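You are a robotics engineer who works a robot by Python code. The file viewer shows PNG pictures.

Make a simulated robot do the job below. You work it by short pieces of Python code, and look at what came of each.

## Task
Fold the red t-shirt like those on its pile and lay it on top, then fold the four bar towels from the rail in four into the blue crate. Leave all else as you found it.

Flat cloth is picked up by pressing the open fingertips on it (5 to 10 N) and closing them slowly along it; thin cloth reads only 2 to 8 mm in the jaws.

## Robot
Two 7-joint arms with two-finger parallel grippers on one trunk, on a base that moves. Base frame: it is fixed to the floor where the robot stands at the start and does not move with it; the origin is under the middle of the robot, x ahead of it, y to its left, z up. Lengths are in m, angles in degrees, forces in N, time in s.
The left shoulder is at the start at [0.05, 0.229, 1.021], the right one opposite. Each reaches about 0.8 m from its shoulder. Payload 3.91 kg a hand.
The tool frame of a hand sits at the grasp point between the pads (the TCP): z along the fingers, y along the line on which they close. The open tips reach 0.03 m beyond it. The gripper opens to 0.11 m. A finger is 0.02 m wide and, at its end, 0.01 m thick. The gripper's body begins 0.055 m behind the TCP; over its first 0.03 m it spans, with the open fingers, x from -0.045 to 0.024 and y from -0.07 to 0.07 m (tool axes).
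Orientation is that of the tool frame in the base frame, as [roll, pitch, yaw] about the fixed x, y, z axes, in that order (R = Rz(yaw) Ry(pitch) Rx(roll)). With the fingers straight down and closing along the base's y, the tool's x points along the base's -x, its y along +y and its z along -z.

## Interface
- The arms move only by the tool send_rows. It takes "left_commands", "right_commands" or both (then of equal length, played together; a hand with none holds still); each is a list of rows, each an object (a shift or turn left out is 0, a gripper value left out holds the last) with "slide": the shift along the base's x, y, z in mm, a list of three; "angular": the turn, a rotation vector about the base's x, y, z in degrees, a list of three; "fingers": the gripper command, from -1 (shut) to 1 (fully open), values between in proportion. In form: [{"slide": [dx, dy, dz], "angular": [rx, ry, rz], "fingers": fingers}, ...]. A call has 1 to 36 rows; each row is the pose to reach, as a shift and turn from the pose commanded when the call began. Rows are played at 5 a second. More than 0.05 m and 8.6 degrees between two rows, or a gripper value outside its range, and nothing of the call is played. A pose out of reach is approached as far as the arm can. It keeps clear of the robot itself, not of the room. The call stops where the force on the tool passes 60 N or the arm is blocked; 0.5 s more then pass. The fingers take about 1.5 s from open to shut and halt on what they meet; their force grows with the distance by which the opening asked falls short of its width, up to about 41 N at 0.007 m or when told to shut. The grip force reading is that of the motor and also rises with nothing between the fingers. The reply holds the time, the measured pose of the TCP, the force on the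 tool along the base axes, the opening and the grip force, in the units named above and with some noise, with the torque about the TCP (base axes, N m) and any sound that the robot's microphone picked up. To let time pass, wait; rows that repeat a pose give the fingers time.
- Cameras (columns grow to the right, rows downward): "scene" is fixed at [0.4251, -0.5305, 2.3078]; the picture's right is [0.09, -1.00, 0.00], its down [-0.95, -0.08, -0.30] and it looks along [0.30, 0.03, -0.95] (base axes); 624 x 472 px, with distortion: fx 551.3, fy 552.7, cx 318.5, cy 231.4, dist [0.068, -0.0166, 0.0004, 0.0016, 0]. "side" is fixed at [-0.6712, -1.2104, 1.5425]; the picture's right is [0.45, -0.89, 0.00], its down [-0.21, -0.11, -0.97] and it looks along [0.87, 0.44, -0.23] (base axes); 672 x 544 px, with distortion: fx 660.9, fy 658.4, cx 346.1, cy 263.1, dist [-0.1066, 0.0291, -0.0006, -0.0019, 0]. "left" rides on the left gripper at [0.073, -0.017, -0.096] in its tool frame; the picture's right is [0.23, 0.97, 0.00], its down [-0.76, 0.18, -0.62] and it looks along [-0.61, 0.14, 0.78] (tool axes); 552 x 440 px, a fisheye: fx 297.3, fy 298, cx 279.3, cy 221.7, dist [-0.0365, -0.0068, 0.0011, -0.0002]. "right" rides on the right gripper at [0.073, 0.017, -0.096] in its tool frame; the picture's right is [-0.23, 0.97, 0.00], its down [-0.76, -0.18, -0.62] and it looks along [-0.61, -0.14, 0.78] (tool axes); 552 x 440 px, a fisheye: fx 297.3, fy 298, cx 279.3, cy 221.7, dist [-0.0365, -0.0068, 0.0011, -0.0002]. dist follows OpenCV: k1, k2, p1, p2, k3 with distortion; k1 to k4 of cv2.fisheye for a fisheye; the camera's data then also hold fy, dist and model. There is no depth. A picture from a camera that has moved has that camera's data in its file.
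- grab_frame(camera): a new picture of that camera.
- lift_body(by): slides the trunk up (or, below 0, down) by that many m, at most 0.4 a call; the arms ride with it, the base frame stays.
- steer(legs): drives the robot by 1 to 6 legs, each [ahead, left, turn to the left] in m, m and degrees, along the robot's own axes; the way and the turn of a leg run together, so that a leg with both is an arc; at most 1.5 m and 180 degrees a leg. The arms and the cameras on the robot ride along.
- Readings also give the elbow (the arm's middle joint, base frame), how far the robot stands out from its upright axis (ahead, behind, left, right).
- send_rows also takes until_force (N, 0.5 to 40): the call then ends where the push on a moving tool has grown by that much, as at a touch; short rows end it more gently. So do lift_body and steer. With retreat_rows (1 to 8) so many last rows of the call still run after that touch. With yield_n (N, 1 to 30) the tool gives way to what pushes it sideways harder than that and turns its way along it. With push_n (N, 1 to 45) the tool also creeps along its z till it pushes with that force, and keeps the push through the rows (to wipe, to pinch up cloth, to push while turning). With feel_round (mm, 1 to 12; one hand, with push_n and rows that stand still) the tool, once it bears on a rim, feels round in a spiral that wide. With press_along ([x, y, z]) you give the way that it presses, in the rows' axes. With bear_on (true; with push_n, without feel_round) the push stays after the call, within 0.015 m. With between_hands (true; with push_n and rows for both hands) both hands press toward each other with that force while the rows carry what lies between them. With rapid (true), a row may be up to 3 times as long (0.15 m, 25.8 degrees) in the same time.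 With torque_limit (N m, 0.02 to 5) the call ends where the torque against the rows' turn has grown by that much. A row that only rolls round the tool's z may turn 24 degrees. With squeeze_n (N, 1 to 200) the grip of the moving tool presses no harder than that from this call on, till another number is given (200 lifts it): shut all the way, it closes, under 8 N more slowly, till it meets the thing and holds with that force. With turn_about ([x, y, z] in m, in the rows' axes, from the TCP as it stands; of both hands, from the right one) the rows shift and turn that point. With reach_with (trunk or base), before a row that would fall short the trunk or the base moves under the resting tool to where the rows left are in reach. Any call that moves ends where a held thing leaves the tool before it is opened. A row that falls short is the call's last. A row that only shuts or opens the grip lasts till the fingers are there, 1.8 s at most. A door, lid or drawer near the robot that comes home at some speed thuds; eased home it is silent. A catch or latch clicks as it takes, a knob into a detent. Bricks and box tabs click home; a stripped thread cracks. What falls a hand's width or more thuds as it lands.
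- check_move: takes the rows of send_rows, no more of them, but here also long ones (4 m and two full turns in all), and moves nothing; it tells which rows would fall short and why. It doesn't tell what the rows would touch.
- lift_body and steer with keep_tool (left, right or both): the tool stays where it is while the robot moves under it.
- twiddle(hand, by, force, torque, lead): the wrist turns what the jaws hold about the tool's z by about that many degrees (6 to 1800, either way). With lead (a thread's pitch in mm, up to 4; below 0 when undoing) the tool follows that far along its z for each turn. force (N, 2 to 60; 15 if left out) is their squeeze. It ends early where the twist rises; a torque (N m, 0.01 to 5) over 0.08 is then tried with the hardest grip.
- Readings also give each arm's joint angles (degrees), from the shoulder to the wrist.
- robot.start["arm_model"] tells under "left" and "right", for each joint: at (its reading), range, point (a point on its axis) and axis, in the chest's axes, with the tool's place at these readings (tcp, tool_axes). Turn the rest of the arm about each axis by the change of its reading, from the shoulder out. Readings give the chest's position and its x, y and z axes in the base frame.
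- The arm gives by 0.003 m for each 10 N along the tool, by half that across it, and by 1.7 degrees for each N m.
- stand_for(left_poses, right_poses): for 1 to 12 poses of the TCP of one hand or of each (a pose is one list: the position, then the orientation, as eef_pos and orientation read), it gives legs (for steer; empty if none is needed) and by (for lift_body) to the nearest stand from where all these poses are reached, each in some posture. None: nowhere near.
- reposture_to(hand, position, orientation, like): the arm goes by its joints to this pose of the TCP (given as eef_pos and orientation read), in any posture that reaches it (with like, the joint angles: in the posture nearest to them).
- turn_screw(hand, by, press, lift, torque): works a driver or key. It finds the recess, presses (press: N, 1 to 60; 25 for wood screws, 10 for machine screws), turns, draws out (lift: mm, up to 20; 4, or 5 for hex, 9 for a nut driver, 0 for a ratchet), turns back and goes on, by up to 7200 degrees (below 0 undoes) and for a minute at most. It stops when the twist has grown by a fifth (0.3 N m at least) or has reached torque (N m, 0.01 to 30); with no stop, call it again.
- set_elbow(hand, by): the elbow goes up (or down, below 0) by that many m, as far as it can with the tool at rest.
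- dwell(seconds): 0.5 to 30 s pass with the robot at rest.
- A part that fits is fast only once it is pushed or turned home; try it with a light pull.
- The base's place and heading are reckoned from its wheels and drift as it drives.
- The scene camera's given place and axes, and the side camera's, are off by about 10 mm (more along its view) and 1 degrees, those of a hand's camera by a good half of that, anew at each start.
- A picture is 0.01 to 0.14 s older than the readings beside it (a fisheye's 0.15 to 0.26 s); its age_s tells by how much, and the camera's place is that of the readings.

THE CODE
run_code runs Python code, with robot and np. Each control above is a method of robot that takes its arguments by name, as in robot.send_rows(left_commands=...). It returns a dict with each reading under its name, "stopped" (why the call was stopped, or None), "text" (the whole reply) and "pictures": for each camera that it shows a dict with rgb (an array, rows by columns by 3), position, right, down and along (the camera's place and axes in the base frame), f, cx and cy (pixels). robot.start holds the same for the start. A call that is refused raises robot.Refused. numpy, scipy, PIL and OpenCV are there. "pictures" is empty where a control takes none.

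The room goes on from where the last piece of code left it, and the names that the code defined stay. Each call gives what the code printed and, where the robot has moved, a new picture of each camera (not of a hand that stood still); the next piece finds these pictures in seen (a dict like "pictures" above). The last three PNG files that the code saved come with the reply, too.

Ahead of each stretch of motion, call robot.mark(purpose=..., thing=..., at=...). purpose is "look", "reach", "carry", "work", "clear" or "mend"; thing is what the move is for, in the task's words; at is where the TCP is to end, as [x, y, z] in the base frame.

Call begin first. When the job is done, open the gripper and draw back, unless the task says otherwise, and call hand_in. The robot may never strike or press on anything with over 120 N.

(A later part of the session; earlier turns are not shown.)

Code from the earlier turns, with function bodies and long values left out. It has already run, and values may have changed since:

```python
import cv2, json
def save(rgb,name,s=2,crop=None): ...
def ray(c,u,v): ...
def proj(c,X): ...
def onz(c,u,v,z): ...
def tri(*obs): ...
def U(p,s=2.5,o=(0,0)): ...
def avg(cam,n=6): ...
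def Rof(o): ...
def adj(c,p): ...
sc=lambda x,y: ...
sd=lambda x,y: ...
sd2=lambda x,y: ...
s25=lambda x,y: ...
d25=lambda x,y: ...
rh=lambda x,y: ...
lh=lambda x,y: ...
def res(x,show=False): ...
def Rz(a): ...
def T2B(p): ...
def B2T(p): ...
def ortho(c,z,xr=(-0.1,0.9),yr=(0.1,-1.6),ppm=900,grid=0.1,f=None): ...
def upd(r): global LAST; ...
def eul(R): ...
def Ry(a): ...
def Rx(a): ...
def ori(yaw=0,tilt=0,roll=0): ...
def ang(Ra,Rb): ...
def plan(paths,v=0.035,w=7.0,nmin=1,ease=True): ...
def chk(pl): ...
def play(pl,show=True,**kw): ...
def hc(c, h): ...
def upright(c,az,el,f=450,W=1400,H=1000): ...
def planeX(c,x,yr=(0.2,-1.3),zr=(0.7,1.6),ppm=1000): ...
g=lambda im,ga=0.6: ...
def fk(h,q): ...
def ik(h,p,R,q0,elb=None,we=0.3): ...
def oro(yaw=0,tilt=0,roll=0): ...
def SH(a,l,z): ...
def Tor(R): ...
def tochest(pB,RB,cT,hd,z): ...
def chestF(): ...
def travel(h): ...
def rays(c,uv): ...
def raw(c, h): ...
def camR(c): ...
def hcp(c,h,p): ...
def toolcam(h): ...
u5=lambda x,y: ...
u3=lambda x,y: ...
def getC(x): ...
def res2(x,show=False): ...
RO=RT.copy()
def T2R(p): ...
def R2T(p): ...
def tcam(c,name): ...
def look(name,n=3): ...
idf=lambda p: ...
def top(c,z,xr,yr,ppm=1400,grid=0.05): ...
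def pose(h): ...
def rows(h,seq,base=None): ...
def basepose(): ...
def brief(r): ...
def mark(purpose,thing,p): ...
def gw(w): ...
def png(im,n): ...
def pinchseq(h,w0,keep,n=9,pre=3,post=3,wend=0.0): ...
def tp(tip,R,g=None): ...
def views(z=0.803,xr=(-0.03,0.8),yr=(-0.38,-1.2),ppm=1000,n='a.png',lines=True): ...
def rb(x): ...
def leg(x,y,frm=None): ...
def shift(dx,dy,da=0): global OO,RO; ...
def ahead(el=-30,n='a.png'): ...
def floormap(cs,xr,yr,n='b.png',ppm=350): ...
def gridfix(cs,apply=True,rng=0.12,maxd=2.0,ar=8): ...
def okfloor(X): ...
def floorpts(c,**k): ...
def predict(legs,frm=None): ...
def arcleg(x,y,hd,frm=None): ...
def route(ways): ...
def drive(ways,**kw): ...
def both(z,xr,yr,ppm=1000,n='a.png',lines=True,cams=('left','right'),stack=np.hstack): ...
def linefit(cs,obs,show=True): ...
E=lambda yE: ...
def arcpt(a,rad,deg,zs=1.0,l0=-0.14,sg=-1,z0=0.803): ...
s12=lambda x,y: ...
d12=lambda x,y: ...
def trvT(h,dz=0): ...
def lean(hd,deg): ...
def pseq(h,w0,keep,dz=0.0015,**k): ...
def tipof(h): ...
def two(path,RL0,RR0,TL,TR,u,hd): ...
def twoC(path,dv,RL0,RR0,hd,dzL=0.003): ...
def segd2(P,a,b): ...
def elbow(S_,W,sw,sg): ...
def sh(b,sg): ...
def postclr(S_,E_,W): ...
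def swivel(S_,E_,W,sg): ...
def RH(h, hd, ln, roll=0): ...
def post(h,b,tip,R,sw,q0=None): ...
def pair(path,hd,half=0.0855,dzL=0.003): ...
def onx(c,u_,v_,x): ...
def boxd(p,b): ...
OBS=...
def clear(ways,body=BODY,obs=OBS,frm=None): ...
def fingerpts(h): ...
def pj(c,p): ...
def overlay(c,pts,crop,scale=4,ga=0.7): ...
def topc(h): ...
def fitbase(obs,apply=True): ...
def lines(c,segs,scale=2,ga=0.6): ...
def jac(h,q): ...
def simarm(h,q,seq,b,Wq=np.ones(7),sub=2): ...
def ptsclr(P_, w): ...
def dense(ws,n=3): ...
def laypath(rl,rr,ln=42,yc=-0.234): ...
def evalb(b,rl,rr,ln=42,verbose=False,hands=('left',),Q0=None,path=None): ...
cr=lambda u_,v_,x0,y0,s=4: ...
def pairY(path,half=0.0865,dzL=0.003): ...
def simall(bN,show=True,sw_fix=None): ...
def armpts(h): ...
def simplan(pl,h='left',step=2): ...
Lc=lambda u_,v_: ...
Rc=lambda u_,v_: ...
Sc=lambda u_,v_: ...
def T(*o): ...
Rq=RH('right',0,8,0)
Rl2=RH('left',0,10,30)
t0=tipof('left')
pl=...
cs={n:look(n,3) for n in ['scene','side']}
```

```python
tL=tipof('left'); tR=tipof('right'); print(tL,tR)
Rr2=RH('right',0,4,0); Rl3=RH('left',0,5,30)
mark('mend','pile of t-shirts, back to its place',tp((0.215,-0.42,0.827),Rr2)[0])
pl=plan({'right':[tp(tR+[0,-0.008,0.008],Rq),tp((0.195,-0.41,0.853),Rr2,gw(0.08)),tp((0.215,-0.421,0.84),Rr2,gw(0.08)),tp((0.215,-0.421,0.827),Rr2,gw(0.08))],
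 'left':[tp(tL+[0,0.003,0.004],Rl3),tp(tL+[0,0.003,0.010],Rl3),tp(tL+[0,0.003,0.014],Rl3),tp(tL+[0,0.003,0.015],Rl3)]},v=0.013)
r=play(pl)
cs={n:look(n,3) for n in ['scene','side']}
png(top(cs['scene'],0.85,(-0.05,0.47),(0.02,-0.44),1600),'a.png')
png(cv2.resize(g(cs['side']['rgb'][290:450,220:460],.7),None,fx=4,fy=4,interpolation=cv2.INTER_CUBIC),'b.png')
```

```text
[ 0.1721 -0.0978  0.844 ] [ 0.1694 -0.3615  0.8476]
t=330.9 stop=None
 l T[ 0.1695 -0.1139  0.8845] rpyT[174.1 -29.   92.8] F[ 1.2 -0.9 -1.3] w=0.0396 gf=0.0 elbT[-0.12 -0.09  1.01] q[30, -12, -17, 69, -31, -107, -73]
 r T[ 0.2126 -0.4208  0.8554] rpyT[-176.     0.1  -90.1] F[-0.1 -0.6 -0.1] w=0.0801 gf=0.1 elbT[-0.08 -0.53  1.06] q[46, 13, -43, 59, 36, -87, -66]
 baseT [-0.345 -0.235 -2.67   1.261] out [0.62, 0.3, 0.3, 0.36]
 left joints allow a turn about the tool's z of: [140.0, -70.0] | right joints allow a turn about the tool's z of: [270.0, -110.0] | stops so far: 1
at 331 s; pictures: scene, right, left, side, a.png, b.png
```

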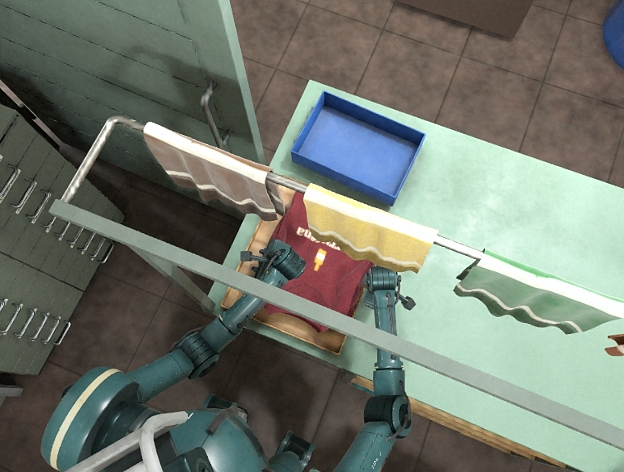

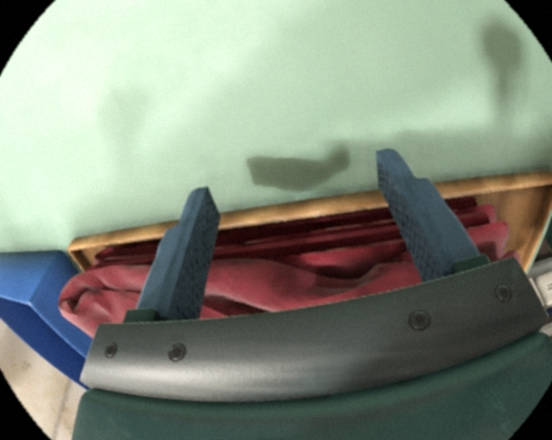

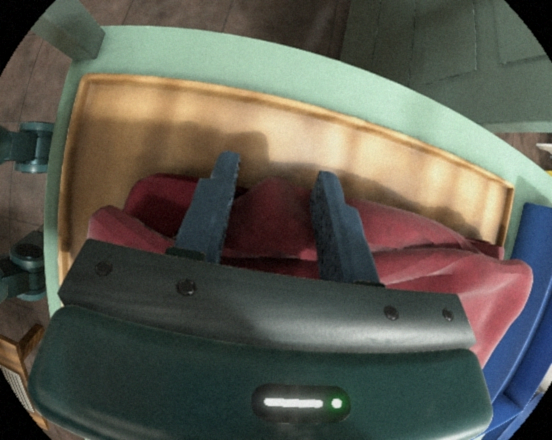

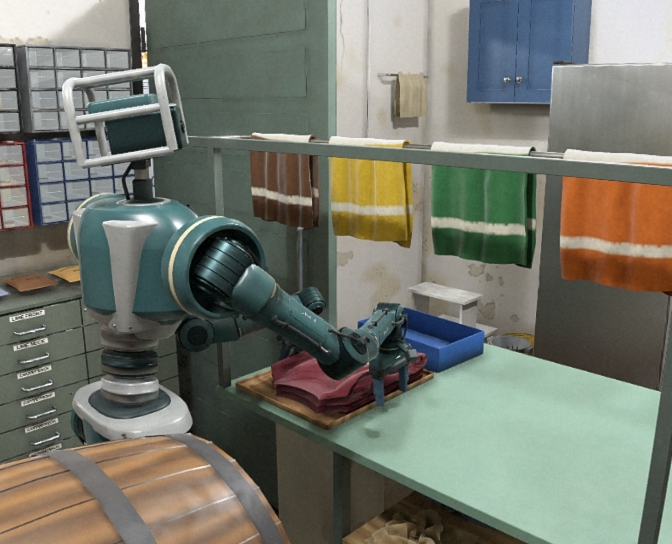

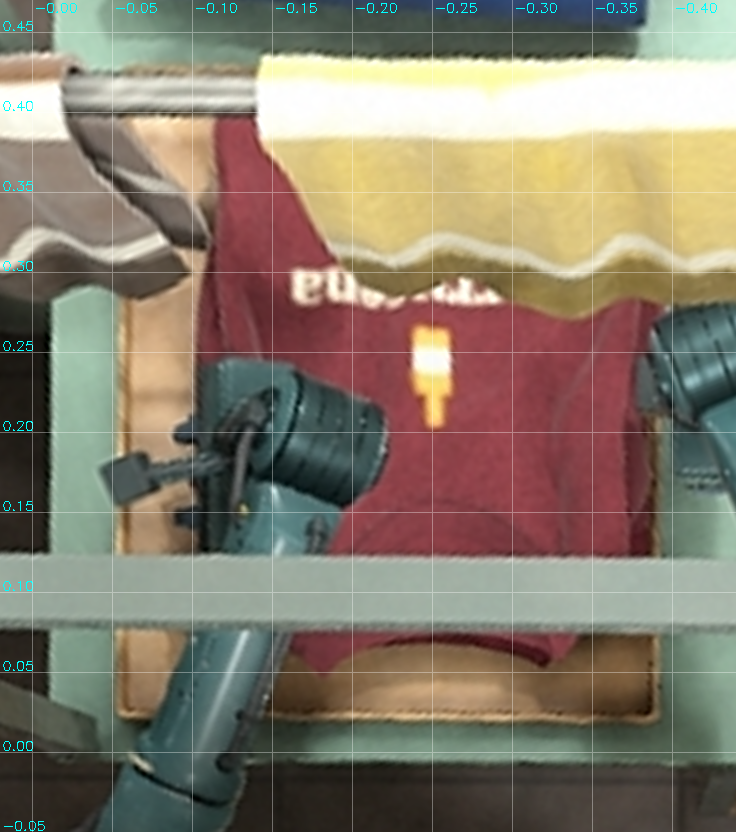

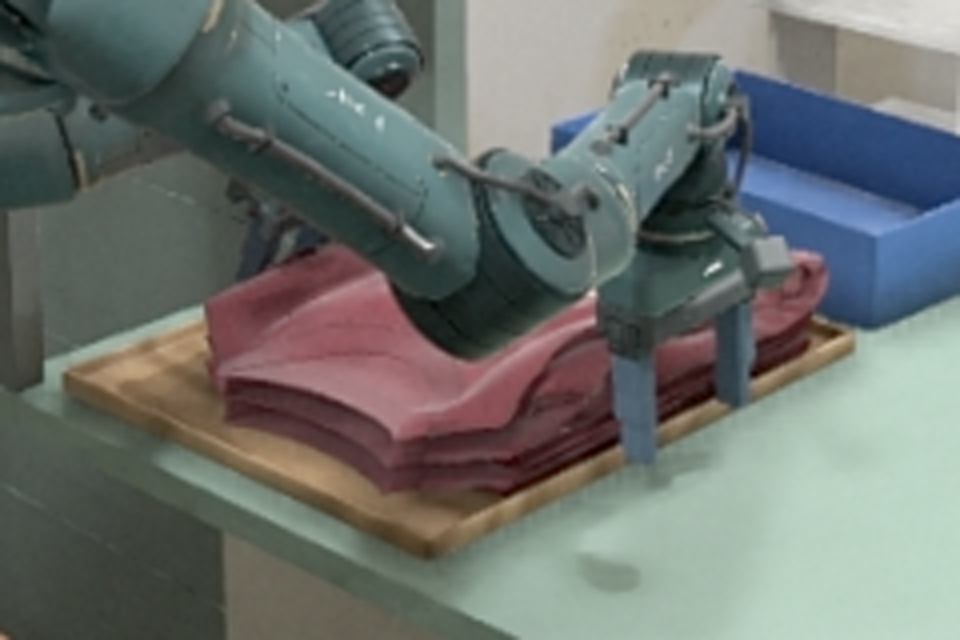

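```python
tL=tipof('left')
pl=plan({'right':[tp((0.215,-0.40,0.827),Rr2),tp((0.215,-0.373,0.827),Rr2)],'left':[tp(tL+[0,0,-0.001],Rl3),tp(tL+[0,0.009,-0.001],Rl3)]},v=0.005,ease=False)
r=play(pl,until_force=18)
cs={n:look(n,3) for n in ['scene','side']}
png(top(cs['scene'],0.85,(-0.05,0.47),(0.02,-0.44),1600),'a.png')
png(cv2.resize(g(cs['side']['rgb'][290:450,220:460],.7),None,fx=4,fy=4,interpolation=cv2.INTER_CUBIC),'b.png')
```

```text
t=333.3 stop=None
 l T[ 0.1699 -0.1053  0.8837] rpyT[174.5 -30.   92.6] F[ 1.7 -0.2 -1.2] w=0.0396 gf=0.0 elbT[-0.12 -0.08  1.01] q[30, -11, -17, 69, -31, -107, -73]
 r T[ 0.2127 -0.3734  0.8571] rpyT[-175.9   -0.1  -90.1] F[ 0.3 -2.6 -0.3] w=0.0801 gf=0.1 elbT[-0.07 -0.5   1.06] q[47, 8, -45, 57, 34, -87, -62]
 baseT [-0.345 -0.235 -2.67   1.261] out [0.62, 0.3, 0.3, 0.33]
 left joints allow a turn about the tool's z of: [140.0, -70.0] | right joints allow a turn about the tool's z of: [260.0, -120.0] | stops so far: 1
at 334 s; pictures: scene, right, left, side, a.png, b.png
```

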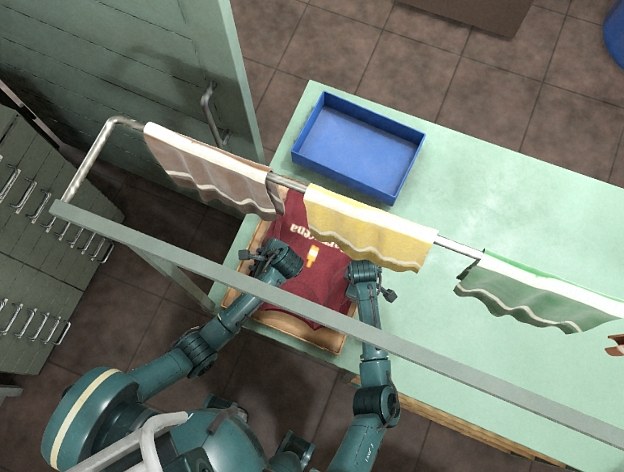

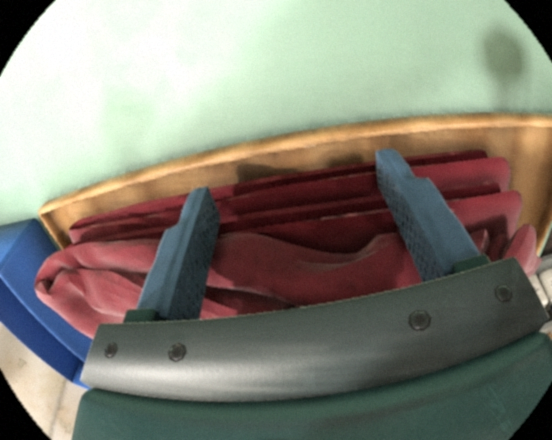

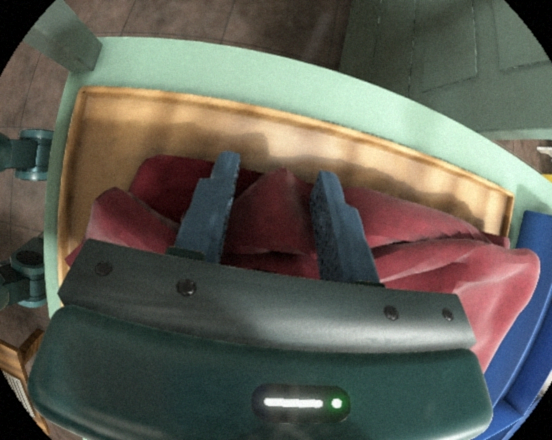

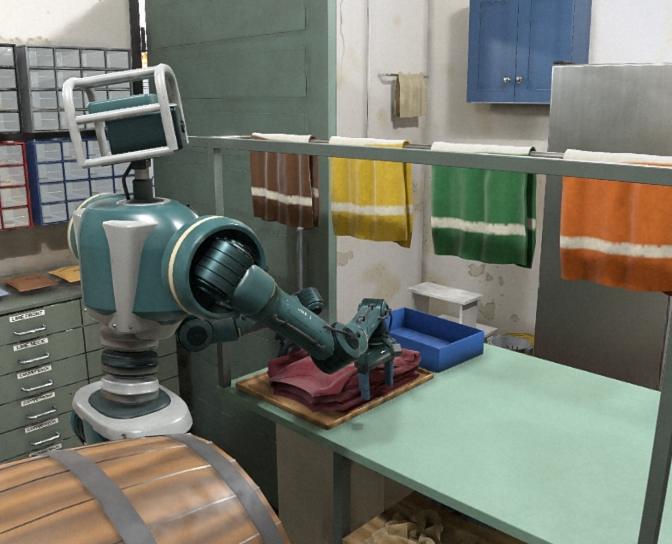

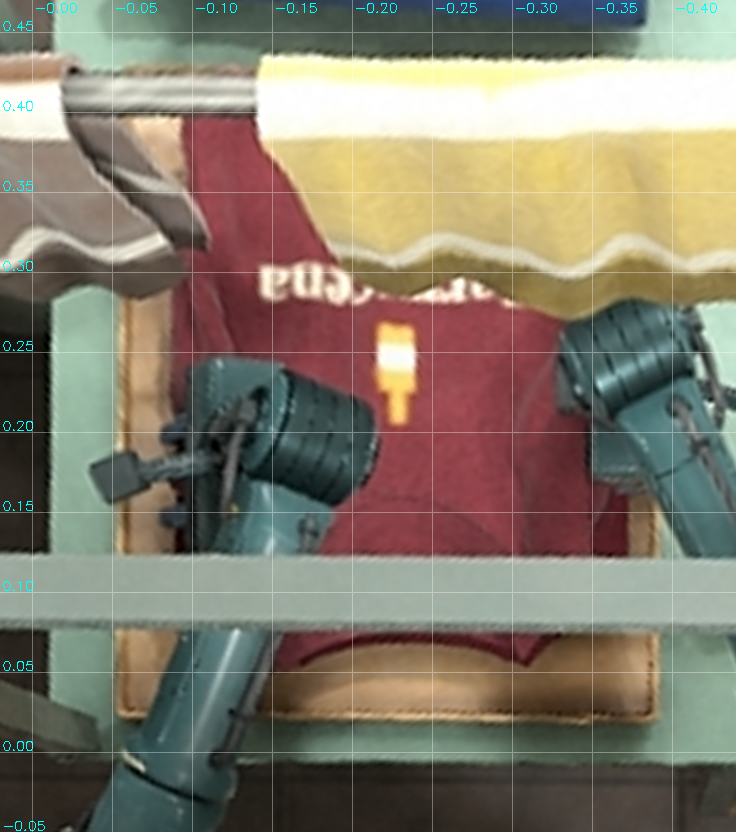

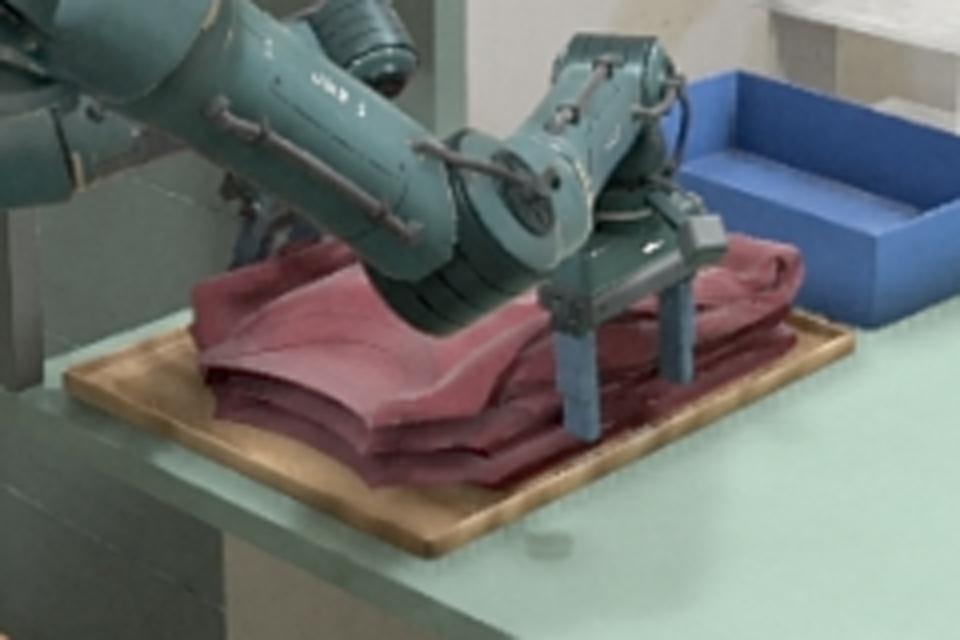

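```python
tL=tipof('left'); tR=tipof('right')
end=pairY([((0.125,-0.245,1.10),62,gw(0.04),10,0,0)])
pl=plan({'left':[tp(tL+[0,0.012,0.018],RH('left',0,7,31)),tp(tL+[-0.003,0.0,0.08],RH('left',0,20,28)),end['left'][0]],
 'right':[tp(tR+[0,-0.012,0.015],Rr2),tp(tR+[-0.015,-0.008,0.09],RH('right',0,20,0),gw(0.04)),end['right'][0]]},v=0.028,w=6)
simplan(pl,'left',3); t=chk(pl); print(t)
if t.startswith('every'):
    mark('clear','red t-shirt',(0.125,-0.245,1.10)); r=play(pl)
cs={n:look(n,3) for n in ['scene','side']}; cL,cR=look('left',5),look('right',5)
png(np.hstack([g(top(cL,0.86,(-0.02,0.47),(0.0,-0.44),1300),.7),g(top(cR,0.86,(-0.02,0.47),(0.0,-0.44),1300),.7),top(cs['scene'],0.86,(-0.02,0.47),(0.0,-0.44),1300)]),'a.png')
png(cv2.resize(g(cs['side']['rgb'][290:450,220:460],.7),None,fx=4,fy=4,interpolation=cv2.INTER_CUBIC),'b.png')
png(np.hstack([cv2.resize(g(cL['rgb'][0:300,0:330],.7),None,fx=2.4,fy=2.4,interpolation=cv2.INTER_CUBIC),cv2.resize(g(cR['rgb'][0:300,222:552],.7),None,fx=2.4,fy=2.4,interpolation=cv2.INTER_CUBIC)]),'c.png')
```

```text
l 0 [  30.  -10.  -18.   72.  -32. -108.  -74.] [-0.121 -0.077  1.006] [ 0.15 -0.19  1.06] 0 [0.192 0.078 0.071 0.049 0.115 0.097]
l 3 [  25.   -9.  -21.   90.  -35. -110.  -74.] [-0.14  -0.073  0.994] [ 0.11 -0.19  1.11] 1 [0.192 0.093 0.086 0.058 0.111 0.071]
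l 6 [  21.   -9.  -25.  108.  -36. -107.  -73.] [-0.162 -0.068  0.982] [ 0.05 -0.19  1.16] 2 [0.192 0.113 0.106 0.074 0.101 0.045]
l 9 [  17.   -8.  -32.  122.  -39. -102.  -70.] [-0.182 -0.065  0.973] [-0.02 -0.19  1.19] 3 [0.192 0.131 0.124 0.098 0.096 0.037]
l 12 [ 15.  -7. -39. 130. -43. -97. -66.] [-0.195 -0.062  0.969] [-0.07 -0.2   1.2 ] 4 [0.192 0.143 0.136 0.122 0.102 0.05 ]
every row is in reach
t=336.6 stop=None
 l T[ 0.0983 -0.1642  1.1168] rpyT[117.6  -4.3  99. ] F[ 0.   0.3 -1.4] w=0.0396 gf=0.0 elbT[-0.18 -0.05  0.97] q[17, -4, -40, 130, -41, -99, -63]
 r T[ 0.0982 -0.3315  1.1137] rpyT[-117.9   -0.2  -89.9] F[-1.7 -0.  -2.3] w=0.0402 gf=0.1 elbT[-0.12 -0.58  1.04] q[38, 22, -55, 134, -7, -100, -35]
 baseT [-0.345 -0.235 -2.67   1.261] out [0.49, 0.3, 0.3, 0.4]
 left joints allow a turn about the tool's z of: [140.0, 0.0] | right joints allow a turn about the tool's z of: [90.0, -230.0] | stops so far: 1
at 337 s; pictures: scene, right, left, side, a.png, b.png, c.png
```

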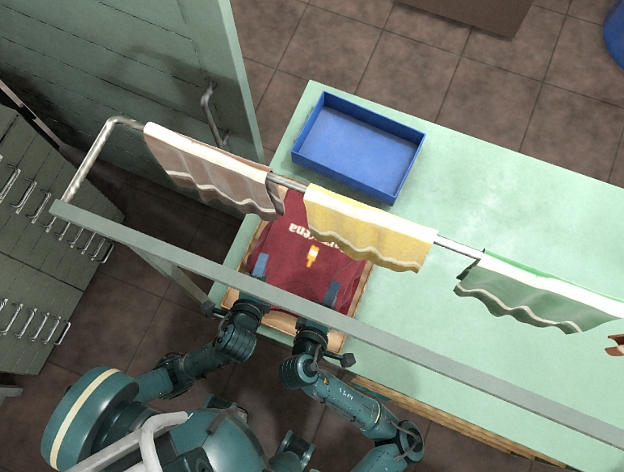

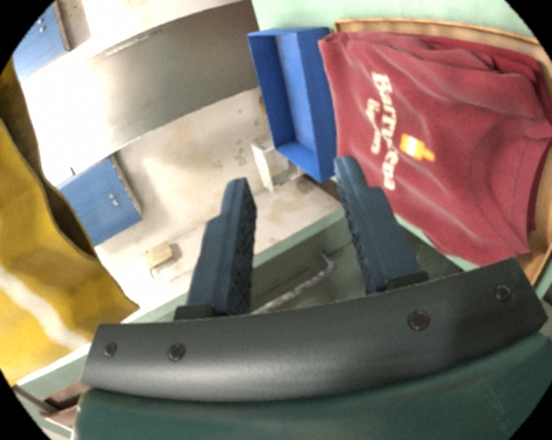

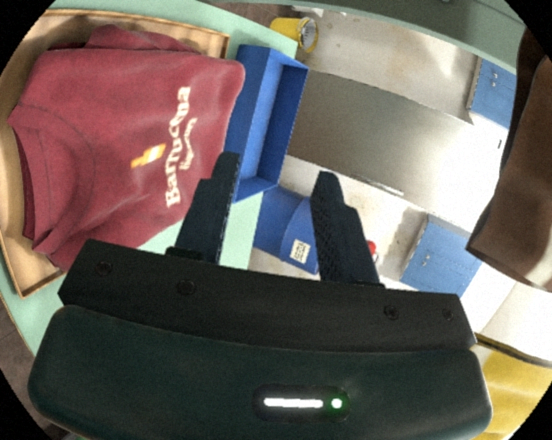

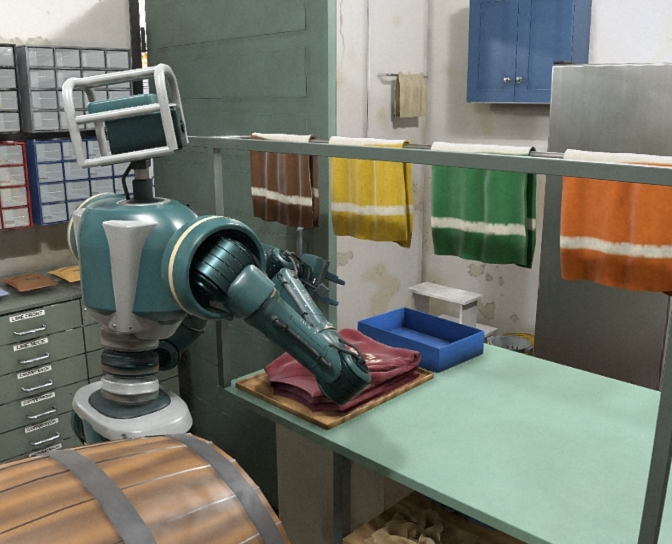

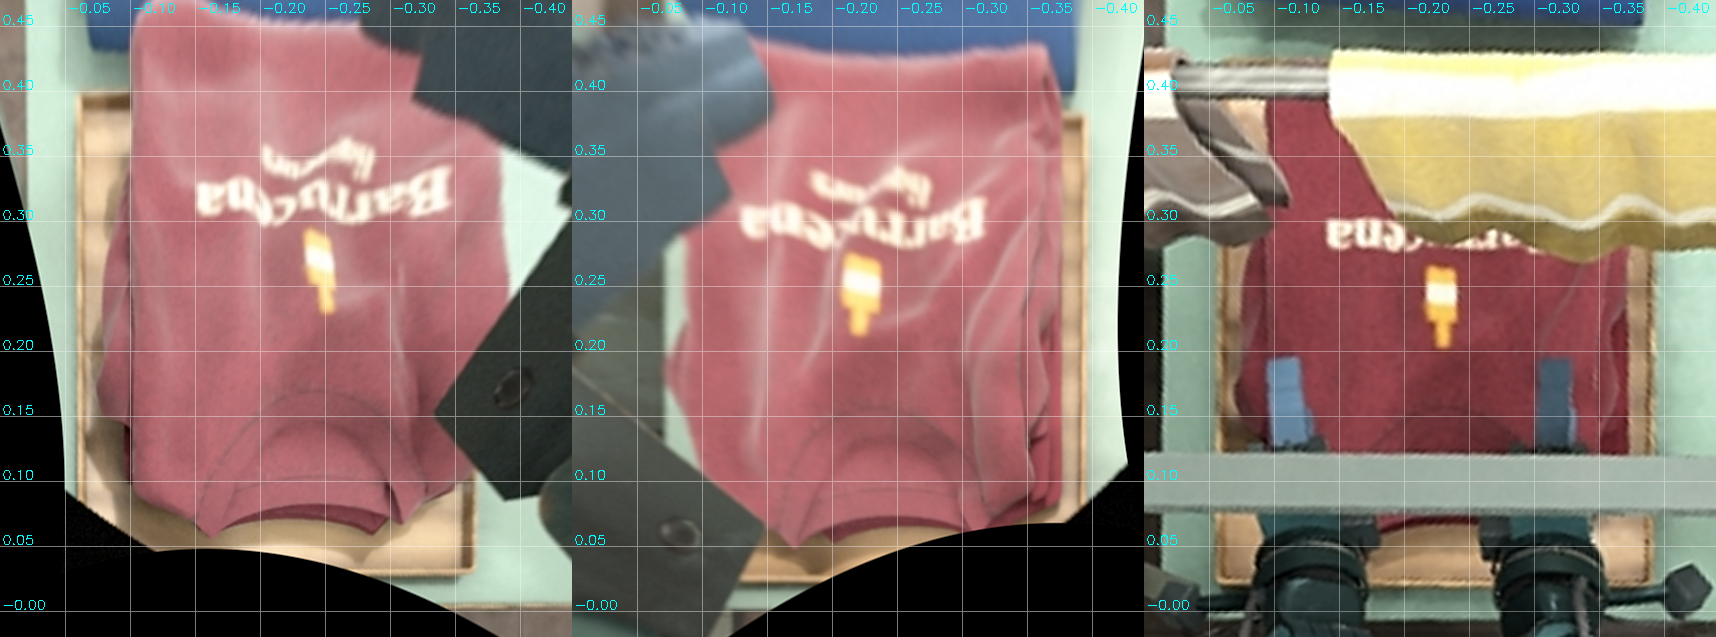

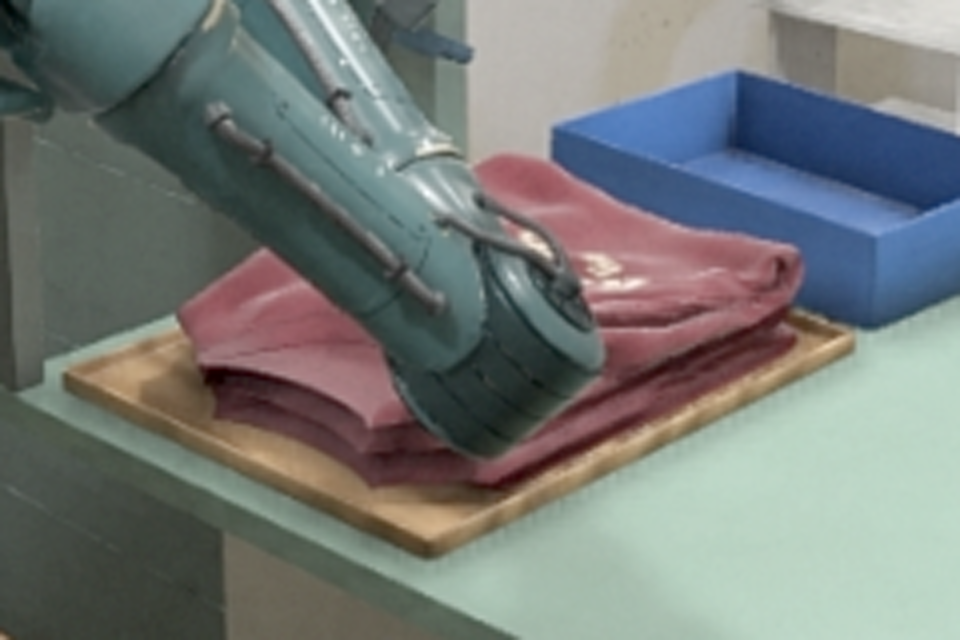

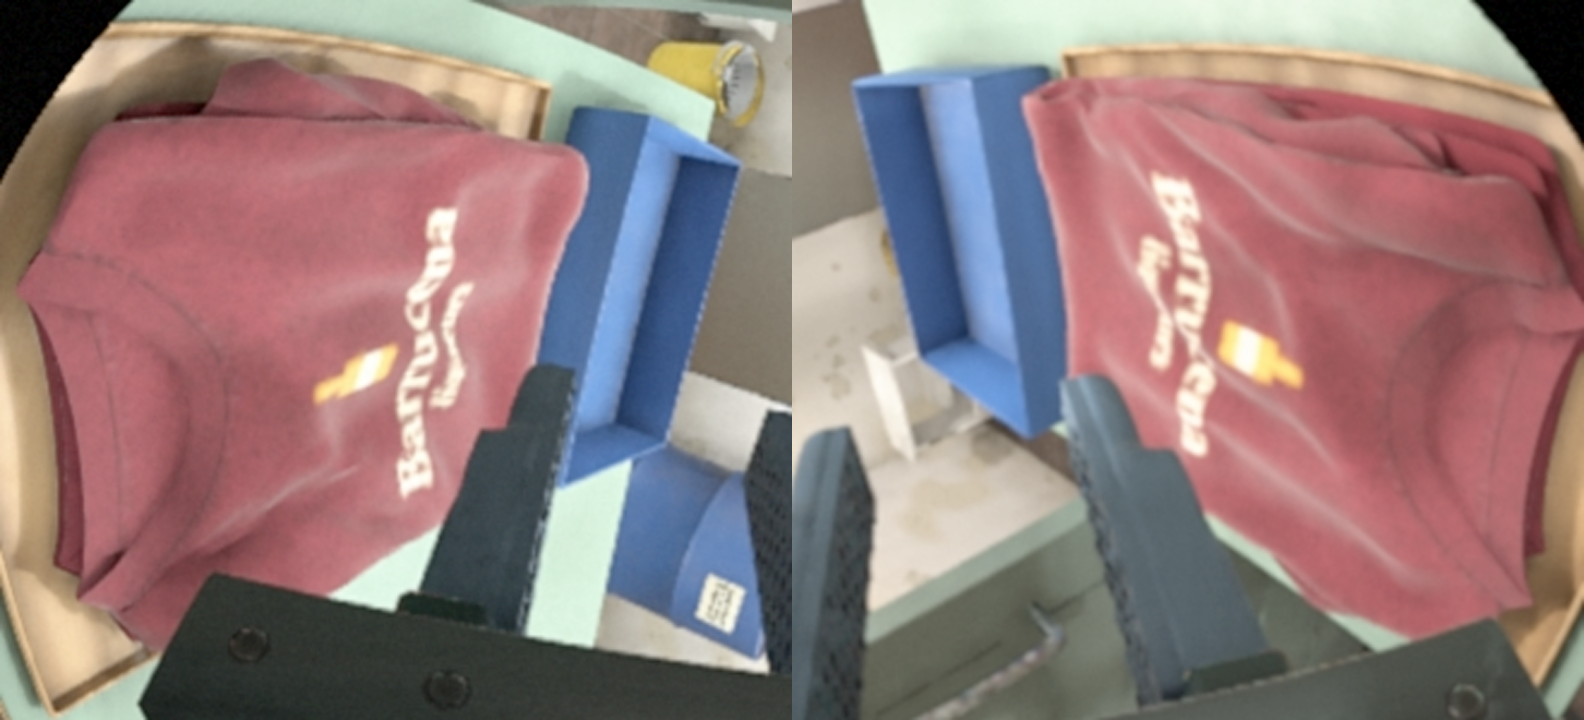

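```python
Rr2=RH('right',0,4,0)
pl=plan({'right':[tp((0.16,-0.333,0.98),RH('right',0,28,0),gw(0.06)),tp((0.17,-0.335,0.905),Rr2,gw(0.06)),tp((0.17,-0.335,0.885),Rr2,gw(0.06))]},v=0.03,w=7)
t=chk(pl); print(t)
mark('work','red t-shirt, smoothing',tp((0.17,-0.335,0.853),Rr2)[0]); r=play(pl,show=False)
pl=plan({'right':[tp((0.17,-0.336,0.848),Rr2)]},v=0.005,ease=False)
r=play(pl,until_force=8); print(tipof('right'))
cs={n:look(n,3) for n in ['scene','side']}
png(cv2.resize(g(cs['side']['rgb'][290:450,220:460],.7),None,fx=4,fy=4,interpolation=cv2.INTER_CUBIC),'b.png')
```

```text
every row is in reach
t=341.6 stop=stopped in row 8 (right hand): the force on the tool changed by as much as was asked; the commanded pose now lies on the row's line, as far along as the tool got
 l T[ 0.0982 -0.1639  1.1165] rpyT[117.6  -4.3  99. ] F[ 0.   0.3 -1.4] w=0.0396 gf=0.1 elbT[-0.18 -0.05  0.97] q[16, -4, -40, 130, -41, -99, -63]
 r T[ 0.1678 -0.3356  0.8857] rpyT[-176.2    0.2  -90. ] F[-0.5 -1.1  3.3] w=0.0600 gf=0.0 elbT[-0.09 -0.51  1.04] q[42, 8, -45, 73, 32, -96, -54]
 baseT [-0.345 -0.235 -2.67   1.261] out [0.57, 0.3, 0.3, 0.33]
 right joints allow a turn about the tool's z of: [210.0, -130.0] | stops so far: 1 | stopped in row 8 (right hand): the force on the tool changed by as much as was asked; the commanded pose now lies on the row's line, as far along as the tool got
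[ 0.1698 -0.3355  0.8558]
at 342 s; pictures: scene, right, side, b.png
```

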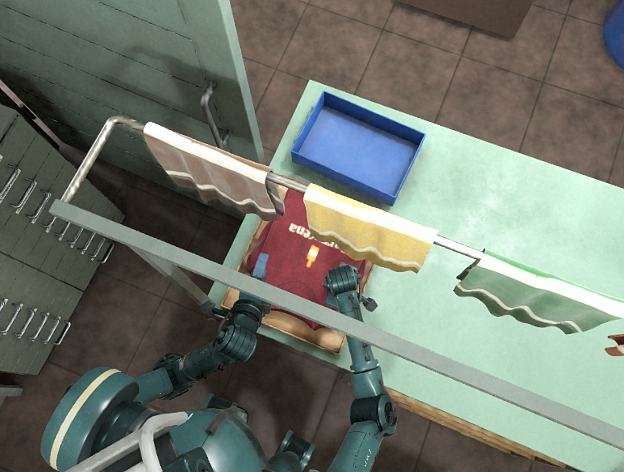

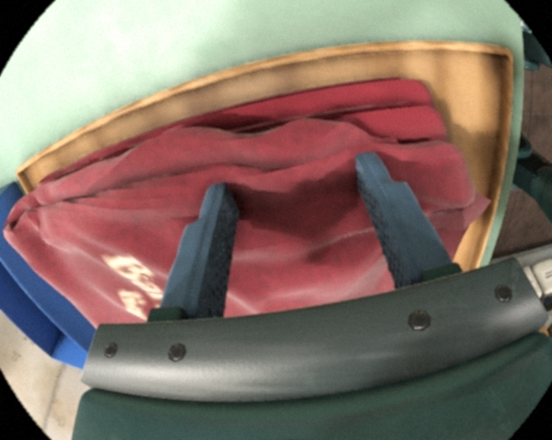

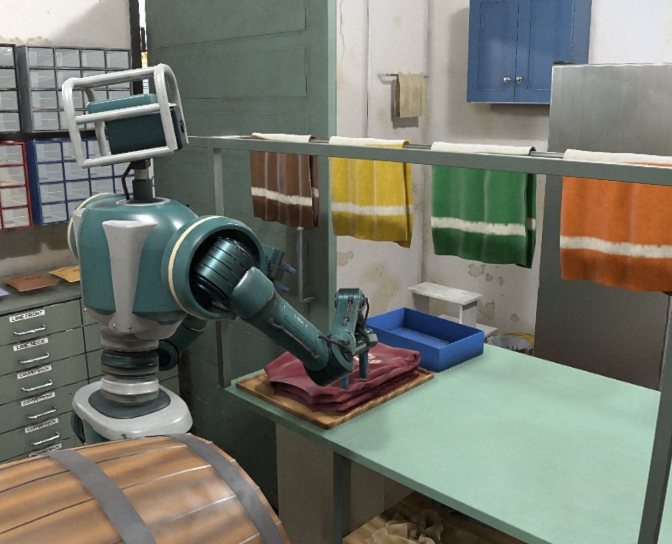

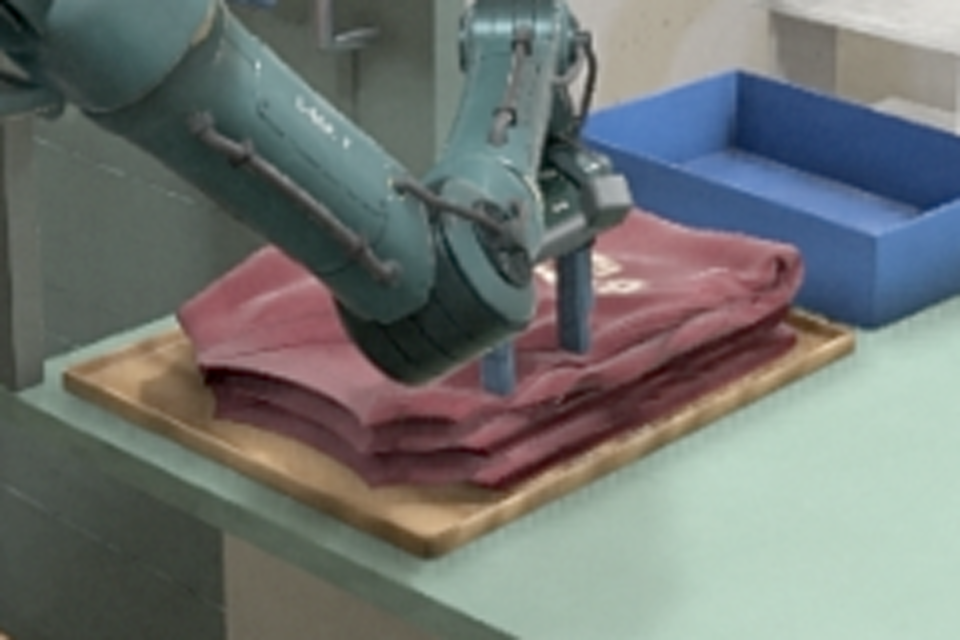

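```python
tR=tipof('right')
pl=plan({'right':[tp(tR+[0,0,0.05],RH('right',0,10,0)),tp((0.16,-0.34,1.0),RH('right',0,42,0)),tp((0.135,-0.345,1.11),RH('right',0,68,0),gw(0.045))]},v=0.03,w=7)
simplan(pl,'right',3)
mark('clear','red t-shirt',pl['right'][-1][0]); r=play(pl)
cs={n:look(n,3) for n in ['scene','side']}; cL,cR=look('left',5),look('right',5)
png(np.hstack([g(top(cL,0.865,(-0.02,0.47),(0.0,-0.44),1300),.7),g(top(cR,0.865,(-0.02,0.47),(0.0,-0.44),1300),.7),top(cs['scene'],0.865,(-0.02,0.47),(0.0,-0.44),1300)]),'a.png')
png(cv2.resize(g(cs['side']['rgb'][290:450,220:460],.7),None,fx=4,fy=4,interpolation=cv2.INTER_CUBIC),'b.png')
```

```text
r 0 [ 42.   9. -45.  76.  31. -98. -52.] [-0.091 -0.51   1.042] [ 0.15 -0.34  1.09] 36 
r 3 [  40.   14.  -45.   97.   25. -100.  -46.] [-0.103 -0.537  1.037] [ 0.09 -0.34  1.14] 38 
r 6 [ 36.  20. -48. 114.  12. -95. -40.] [-0.125 -0.567  1.03 ] [ 0.02 -0.34  1.16] 41 
r 9 [ 35.  24. -52. 129.  -4. -93. -36.] [-0.135 -0.587  1.032] [-0.04 -0.34  1.18] 43 
r 11 [ 36.  26. -54. 134. -11. -93. -35.] [-0.135 -0.593  1.036] [-0.07 -0.34  1.19] 44 
t=344.5 stop=None
 l T[ 0.0986 -0.1639  1.1165] rpyT[117.6  -4.3  99. ] F[ 0.2  0.2 -1.4] w=0.0396 gf=0.1 elbT[-0.18 -0.05  0.97] q[16, -4, -40, 130, -41, -99, -63]
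 r T[ 0.107  -0.3452  1.1194] rpyT[-112.     0.   -90.1] F[-2.  -0.  -2.4] w=0.0450 gf=0.3 elbT[-0.13 -0.59  1.03] q[36, 26, -54, 134, -11, -93, -35]
 baseT [-0.345 -0.235 -2.67   1.261] out [0.5, 0.3, 0.3, 0.42]
 right joints allow a turn about the tool's z of: [100.0, -230.0] | stops so far: 1
at 344 s; pictures: scene, right, side, a.png, b.png
```

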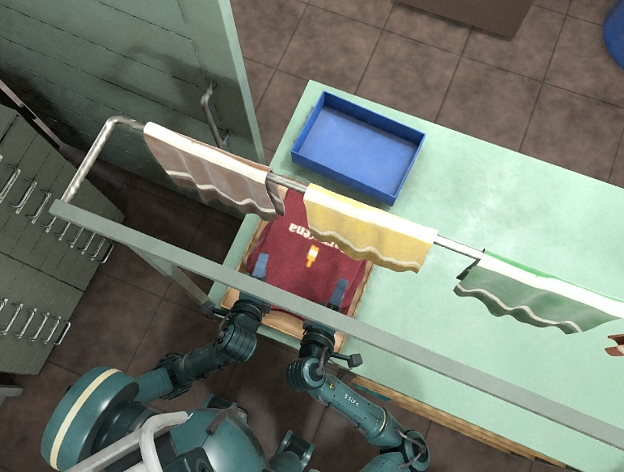

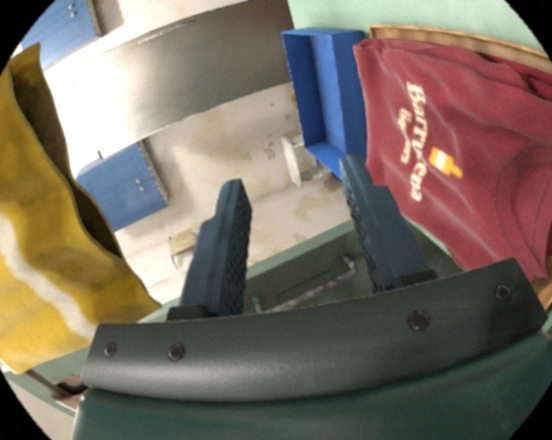

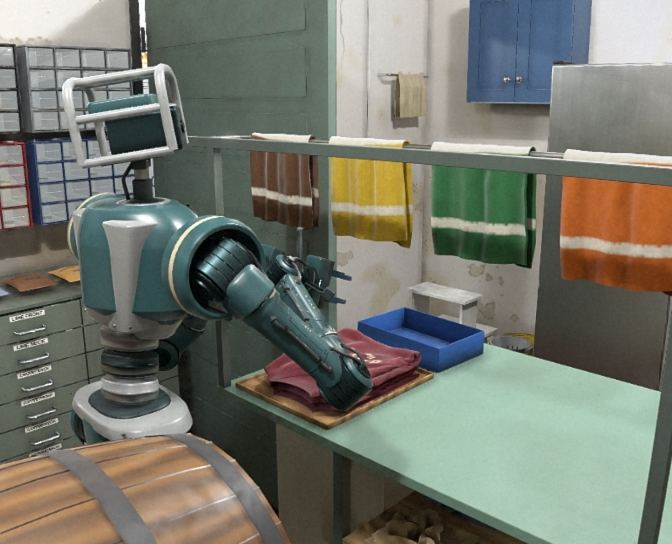

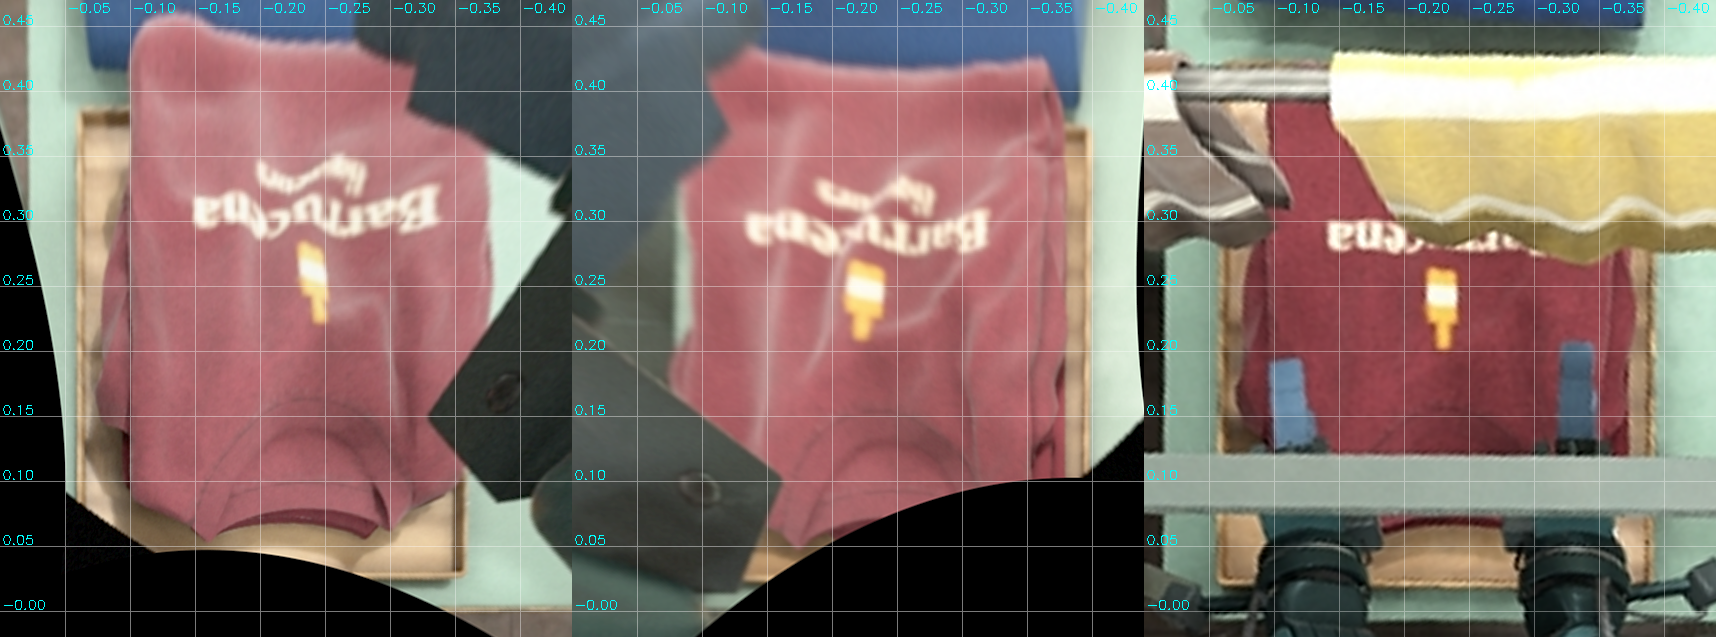

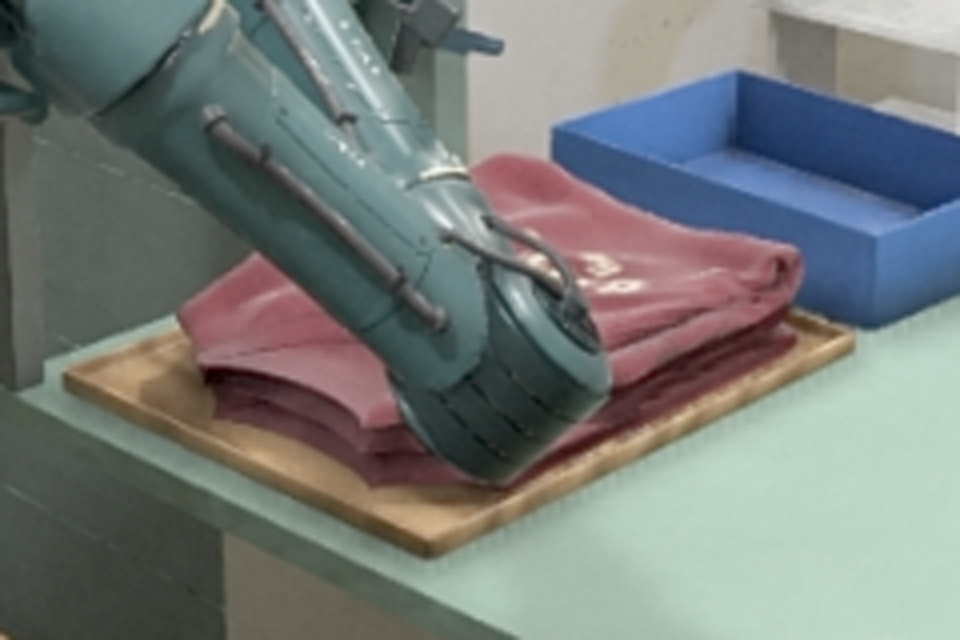

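```python
mark('reach','bar towels on the rail',(0.25,-0.66,1.45))
r=upd(robot.set_elbow(hand='right',by=-0.068)); brief(r)
OBS3=dict(OBS); OBS3.update({'bshelf':(-0.5,-0.305,-0.8,-0.54)})
BODY=[((0,0),0.305),((0.05,0.229),0.09),((0.05,-0.229),0.09),((0.17,-0.25),0.065),((0.17,0.20),0.065),((0.36,0.15),0.03),((0.37,-0.17),0.03),((0.48,0.09),0.02),((0.49,-0.09),0.02)]
w1=[(-0.64,-0.095,-8),(-1.10,0.10,-35),(-1.48,0.02,-78),(-1.54,-0.35,-90)]
w2=[(-1.54,-1.12,-86),(-1.43,-1.43,-42),(-1.10,-1.56,-2),(0.0,-1.565,0)]
clear(w1+w2,BODY,OBS3)
```

```text
t=345.5 stop=None
 l T[ 0.0984 -0.1638  1.1165] rpyT[117.6  -4.3  99. ] F[-0.1  0.1 -1.3] w=0.0396 gf=0.2 elbT[-0.18 -0.05  0.97] q[16, -4, -40, 130, -41, -99, -63]
 r T[ 0.1062 -0.345   1.1194] rpyT[-111.9    0.2  -90.2] F[-2.4  0.2 -2.1] w=0.0450 gf=0.0 elbT[-0.2  -0.5   0.97] q[17, 8, -37, 134, -21, -86, -59]
 baseT [-0.345 -0.234 -2.67   1.261] out [0.5, 0.3, 0.3, 0.34]
 stops so far: 1
(-0.64, -0.095, -8) [-0.31  0.11 -5.33] {'barrel': (-0.039, 0), 'postL': (0.033, 5), 'bshelf': (-0.015, 2)}
(-1.1, 0.1, -35) [ -0.5    0.01 -27.  ] {'barrel': (0.029, 3), 'postL': (0.139, 7), 'bshelf': (0.109, 3)}
(-1.48, 0.02, -78) [ -0.15  -0.37 -43.  ] {'barrel': (-0.003, 8), 'shelfB': (0.155, 0)}
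(-1.54, -0.35, -90) [  0.36  -0.1  -12.  ] {'barrel': (0.105, 1), 'shelfB': (0.081, 2)}
(-1.54, -1.12, -86) [ 0.77 -0.03  4.  ] {'barrel': (0.098, 1), 'shelfB': (0.076, 2)}
(-1.43, -1.43, -42) [ 0.34 -0.04 44.  ] {'barrel': (0.174, 0), 'shelfB': (0.085, 2), 'counter': (0.135, 8)}
(-1.1, -1.56, -2) [ 0.36  0.   40.  ] {'counter': (0.085, 3)}
(0.0, -1.565, 0) [1.1  0.01 2.  ] {'counter': (0.093, 2), 'postR': (0.112, 1)}
at 346 s; pictures: scene, side
```

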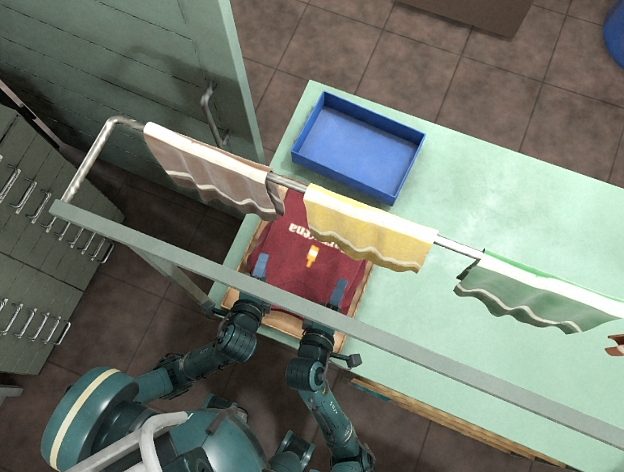

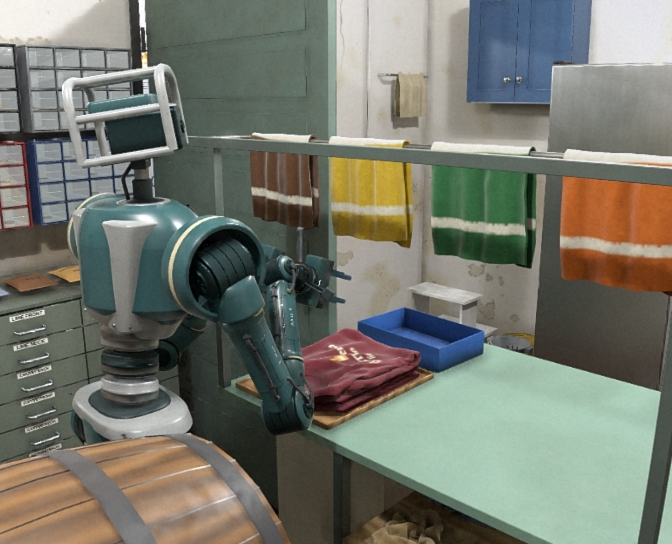

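```python
w1=[(-0.64,-0.09,-8),(-1.12,0.18,-33),(-1.50,0.10,-77),(-1.54,-0.35,-90)]
clear(w1,BODY,OBS3)
r=drive(w1)
cL,cR=look('left',5),look('right',5)
try: gridfix([cL,cR],apply=False,rng=0.12,ar=5)
except Exception as e: print(e)
floormap([cL,cR],(-2.4,-0.4),(0.2,-2.2),'a.png',ppm=280)
```

```text
(-0.64, -0.09, -8) [-0.31  0.12 -5.33] {'barrel': (-0.038, 0), 'postL': (0.033, 5), 'bshelf': (-0.015, 2)}
(-1.12, 0.18, -33) [ -0.55   0.09 -25.  ] {'barrel': (0.034, 3), 'postL': (0.137, 7), 'bshelf': (0.114, 3)}
(-1.5, 0.1, -77) [ -0.16  -0.37 -44.  ] {'barrel': (0.077, 8), 'shelfB': (0.135, 0)}
(-1.54, -0.35, -90) [  0.44  -0.09 -13.  ] {'barrel': (0.105, 1), 'shelfB': (0.081, 2)}
[[-0.307, 0.116, -5.33], [-0.548, 0.085, -25.0], [-0.156, -0.366, -44.0], [0.444, -0.091, -13.0]]
odo vs commanded [ 0.036 -0.02   2.529]
t=357.0 stop=None
 l T[-1.449  -0.7893  1.1167] rpyT[117.7  -4.3  11.6] F[ 0.4 -0.3 -1.4] w=0.0396 gf=0.1 elbT[-1.34 -0.51  0.97] q[18, -2, -41, 130, -40, -101, -61]
 r T[-1.6296 -0.8064  1.1194] rpyT[-111.8    0.2 -177.6] F[ 0.3  2.4 -2.3] w=0.0450 gf=0.1 elbT[-1.8  -0.51  0.97] q[17, 9, -37, 134, -21, -86, -59]
 baseT [ -1.54   -0.35  -90.      1.262] out [0.5, 0.3, 0.3, 0.34]
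 stops so far: 1
'list' object is not callable
at 357 s; pictures: scene, right, left, side, a.png
```

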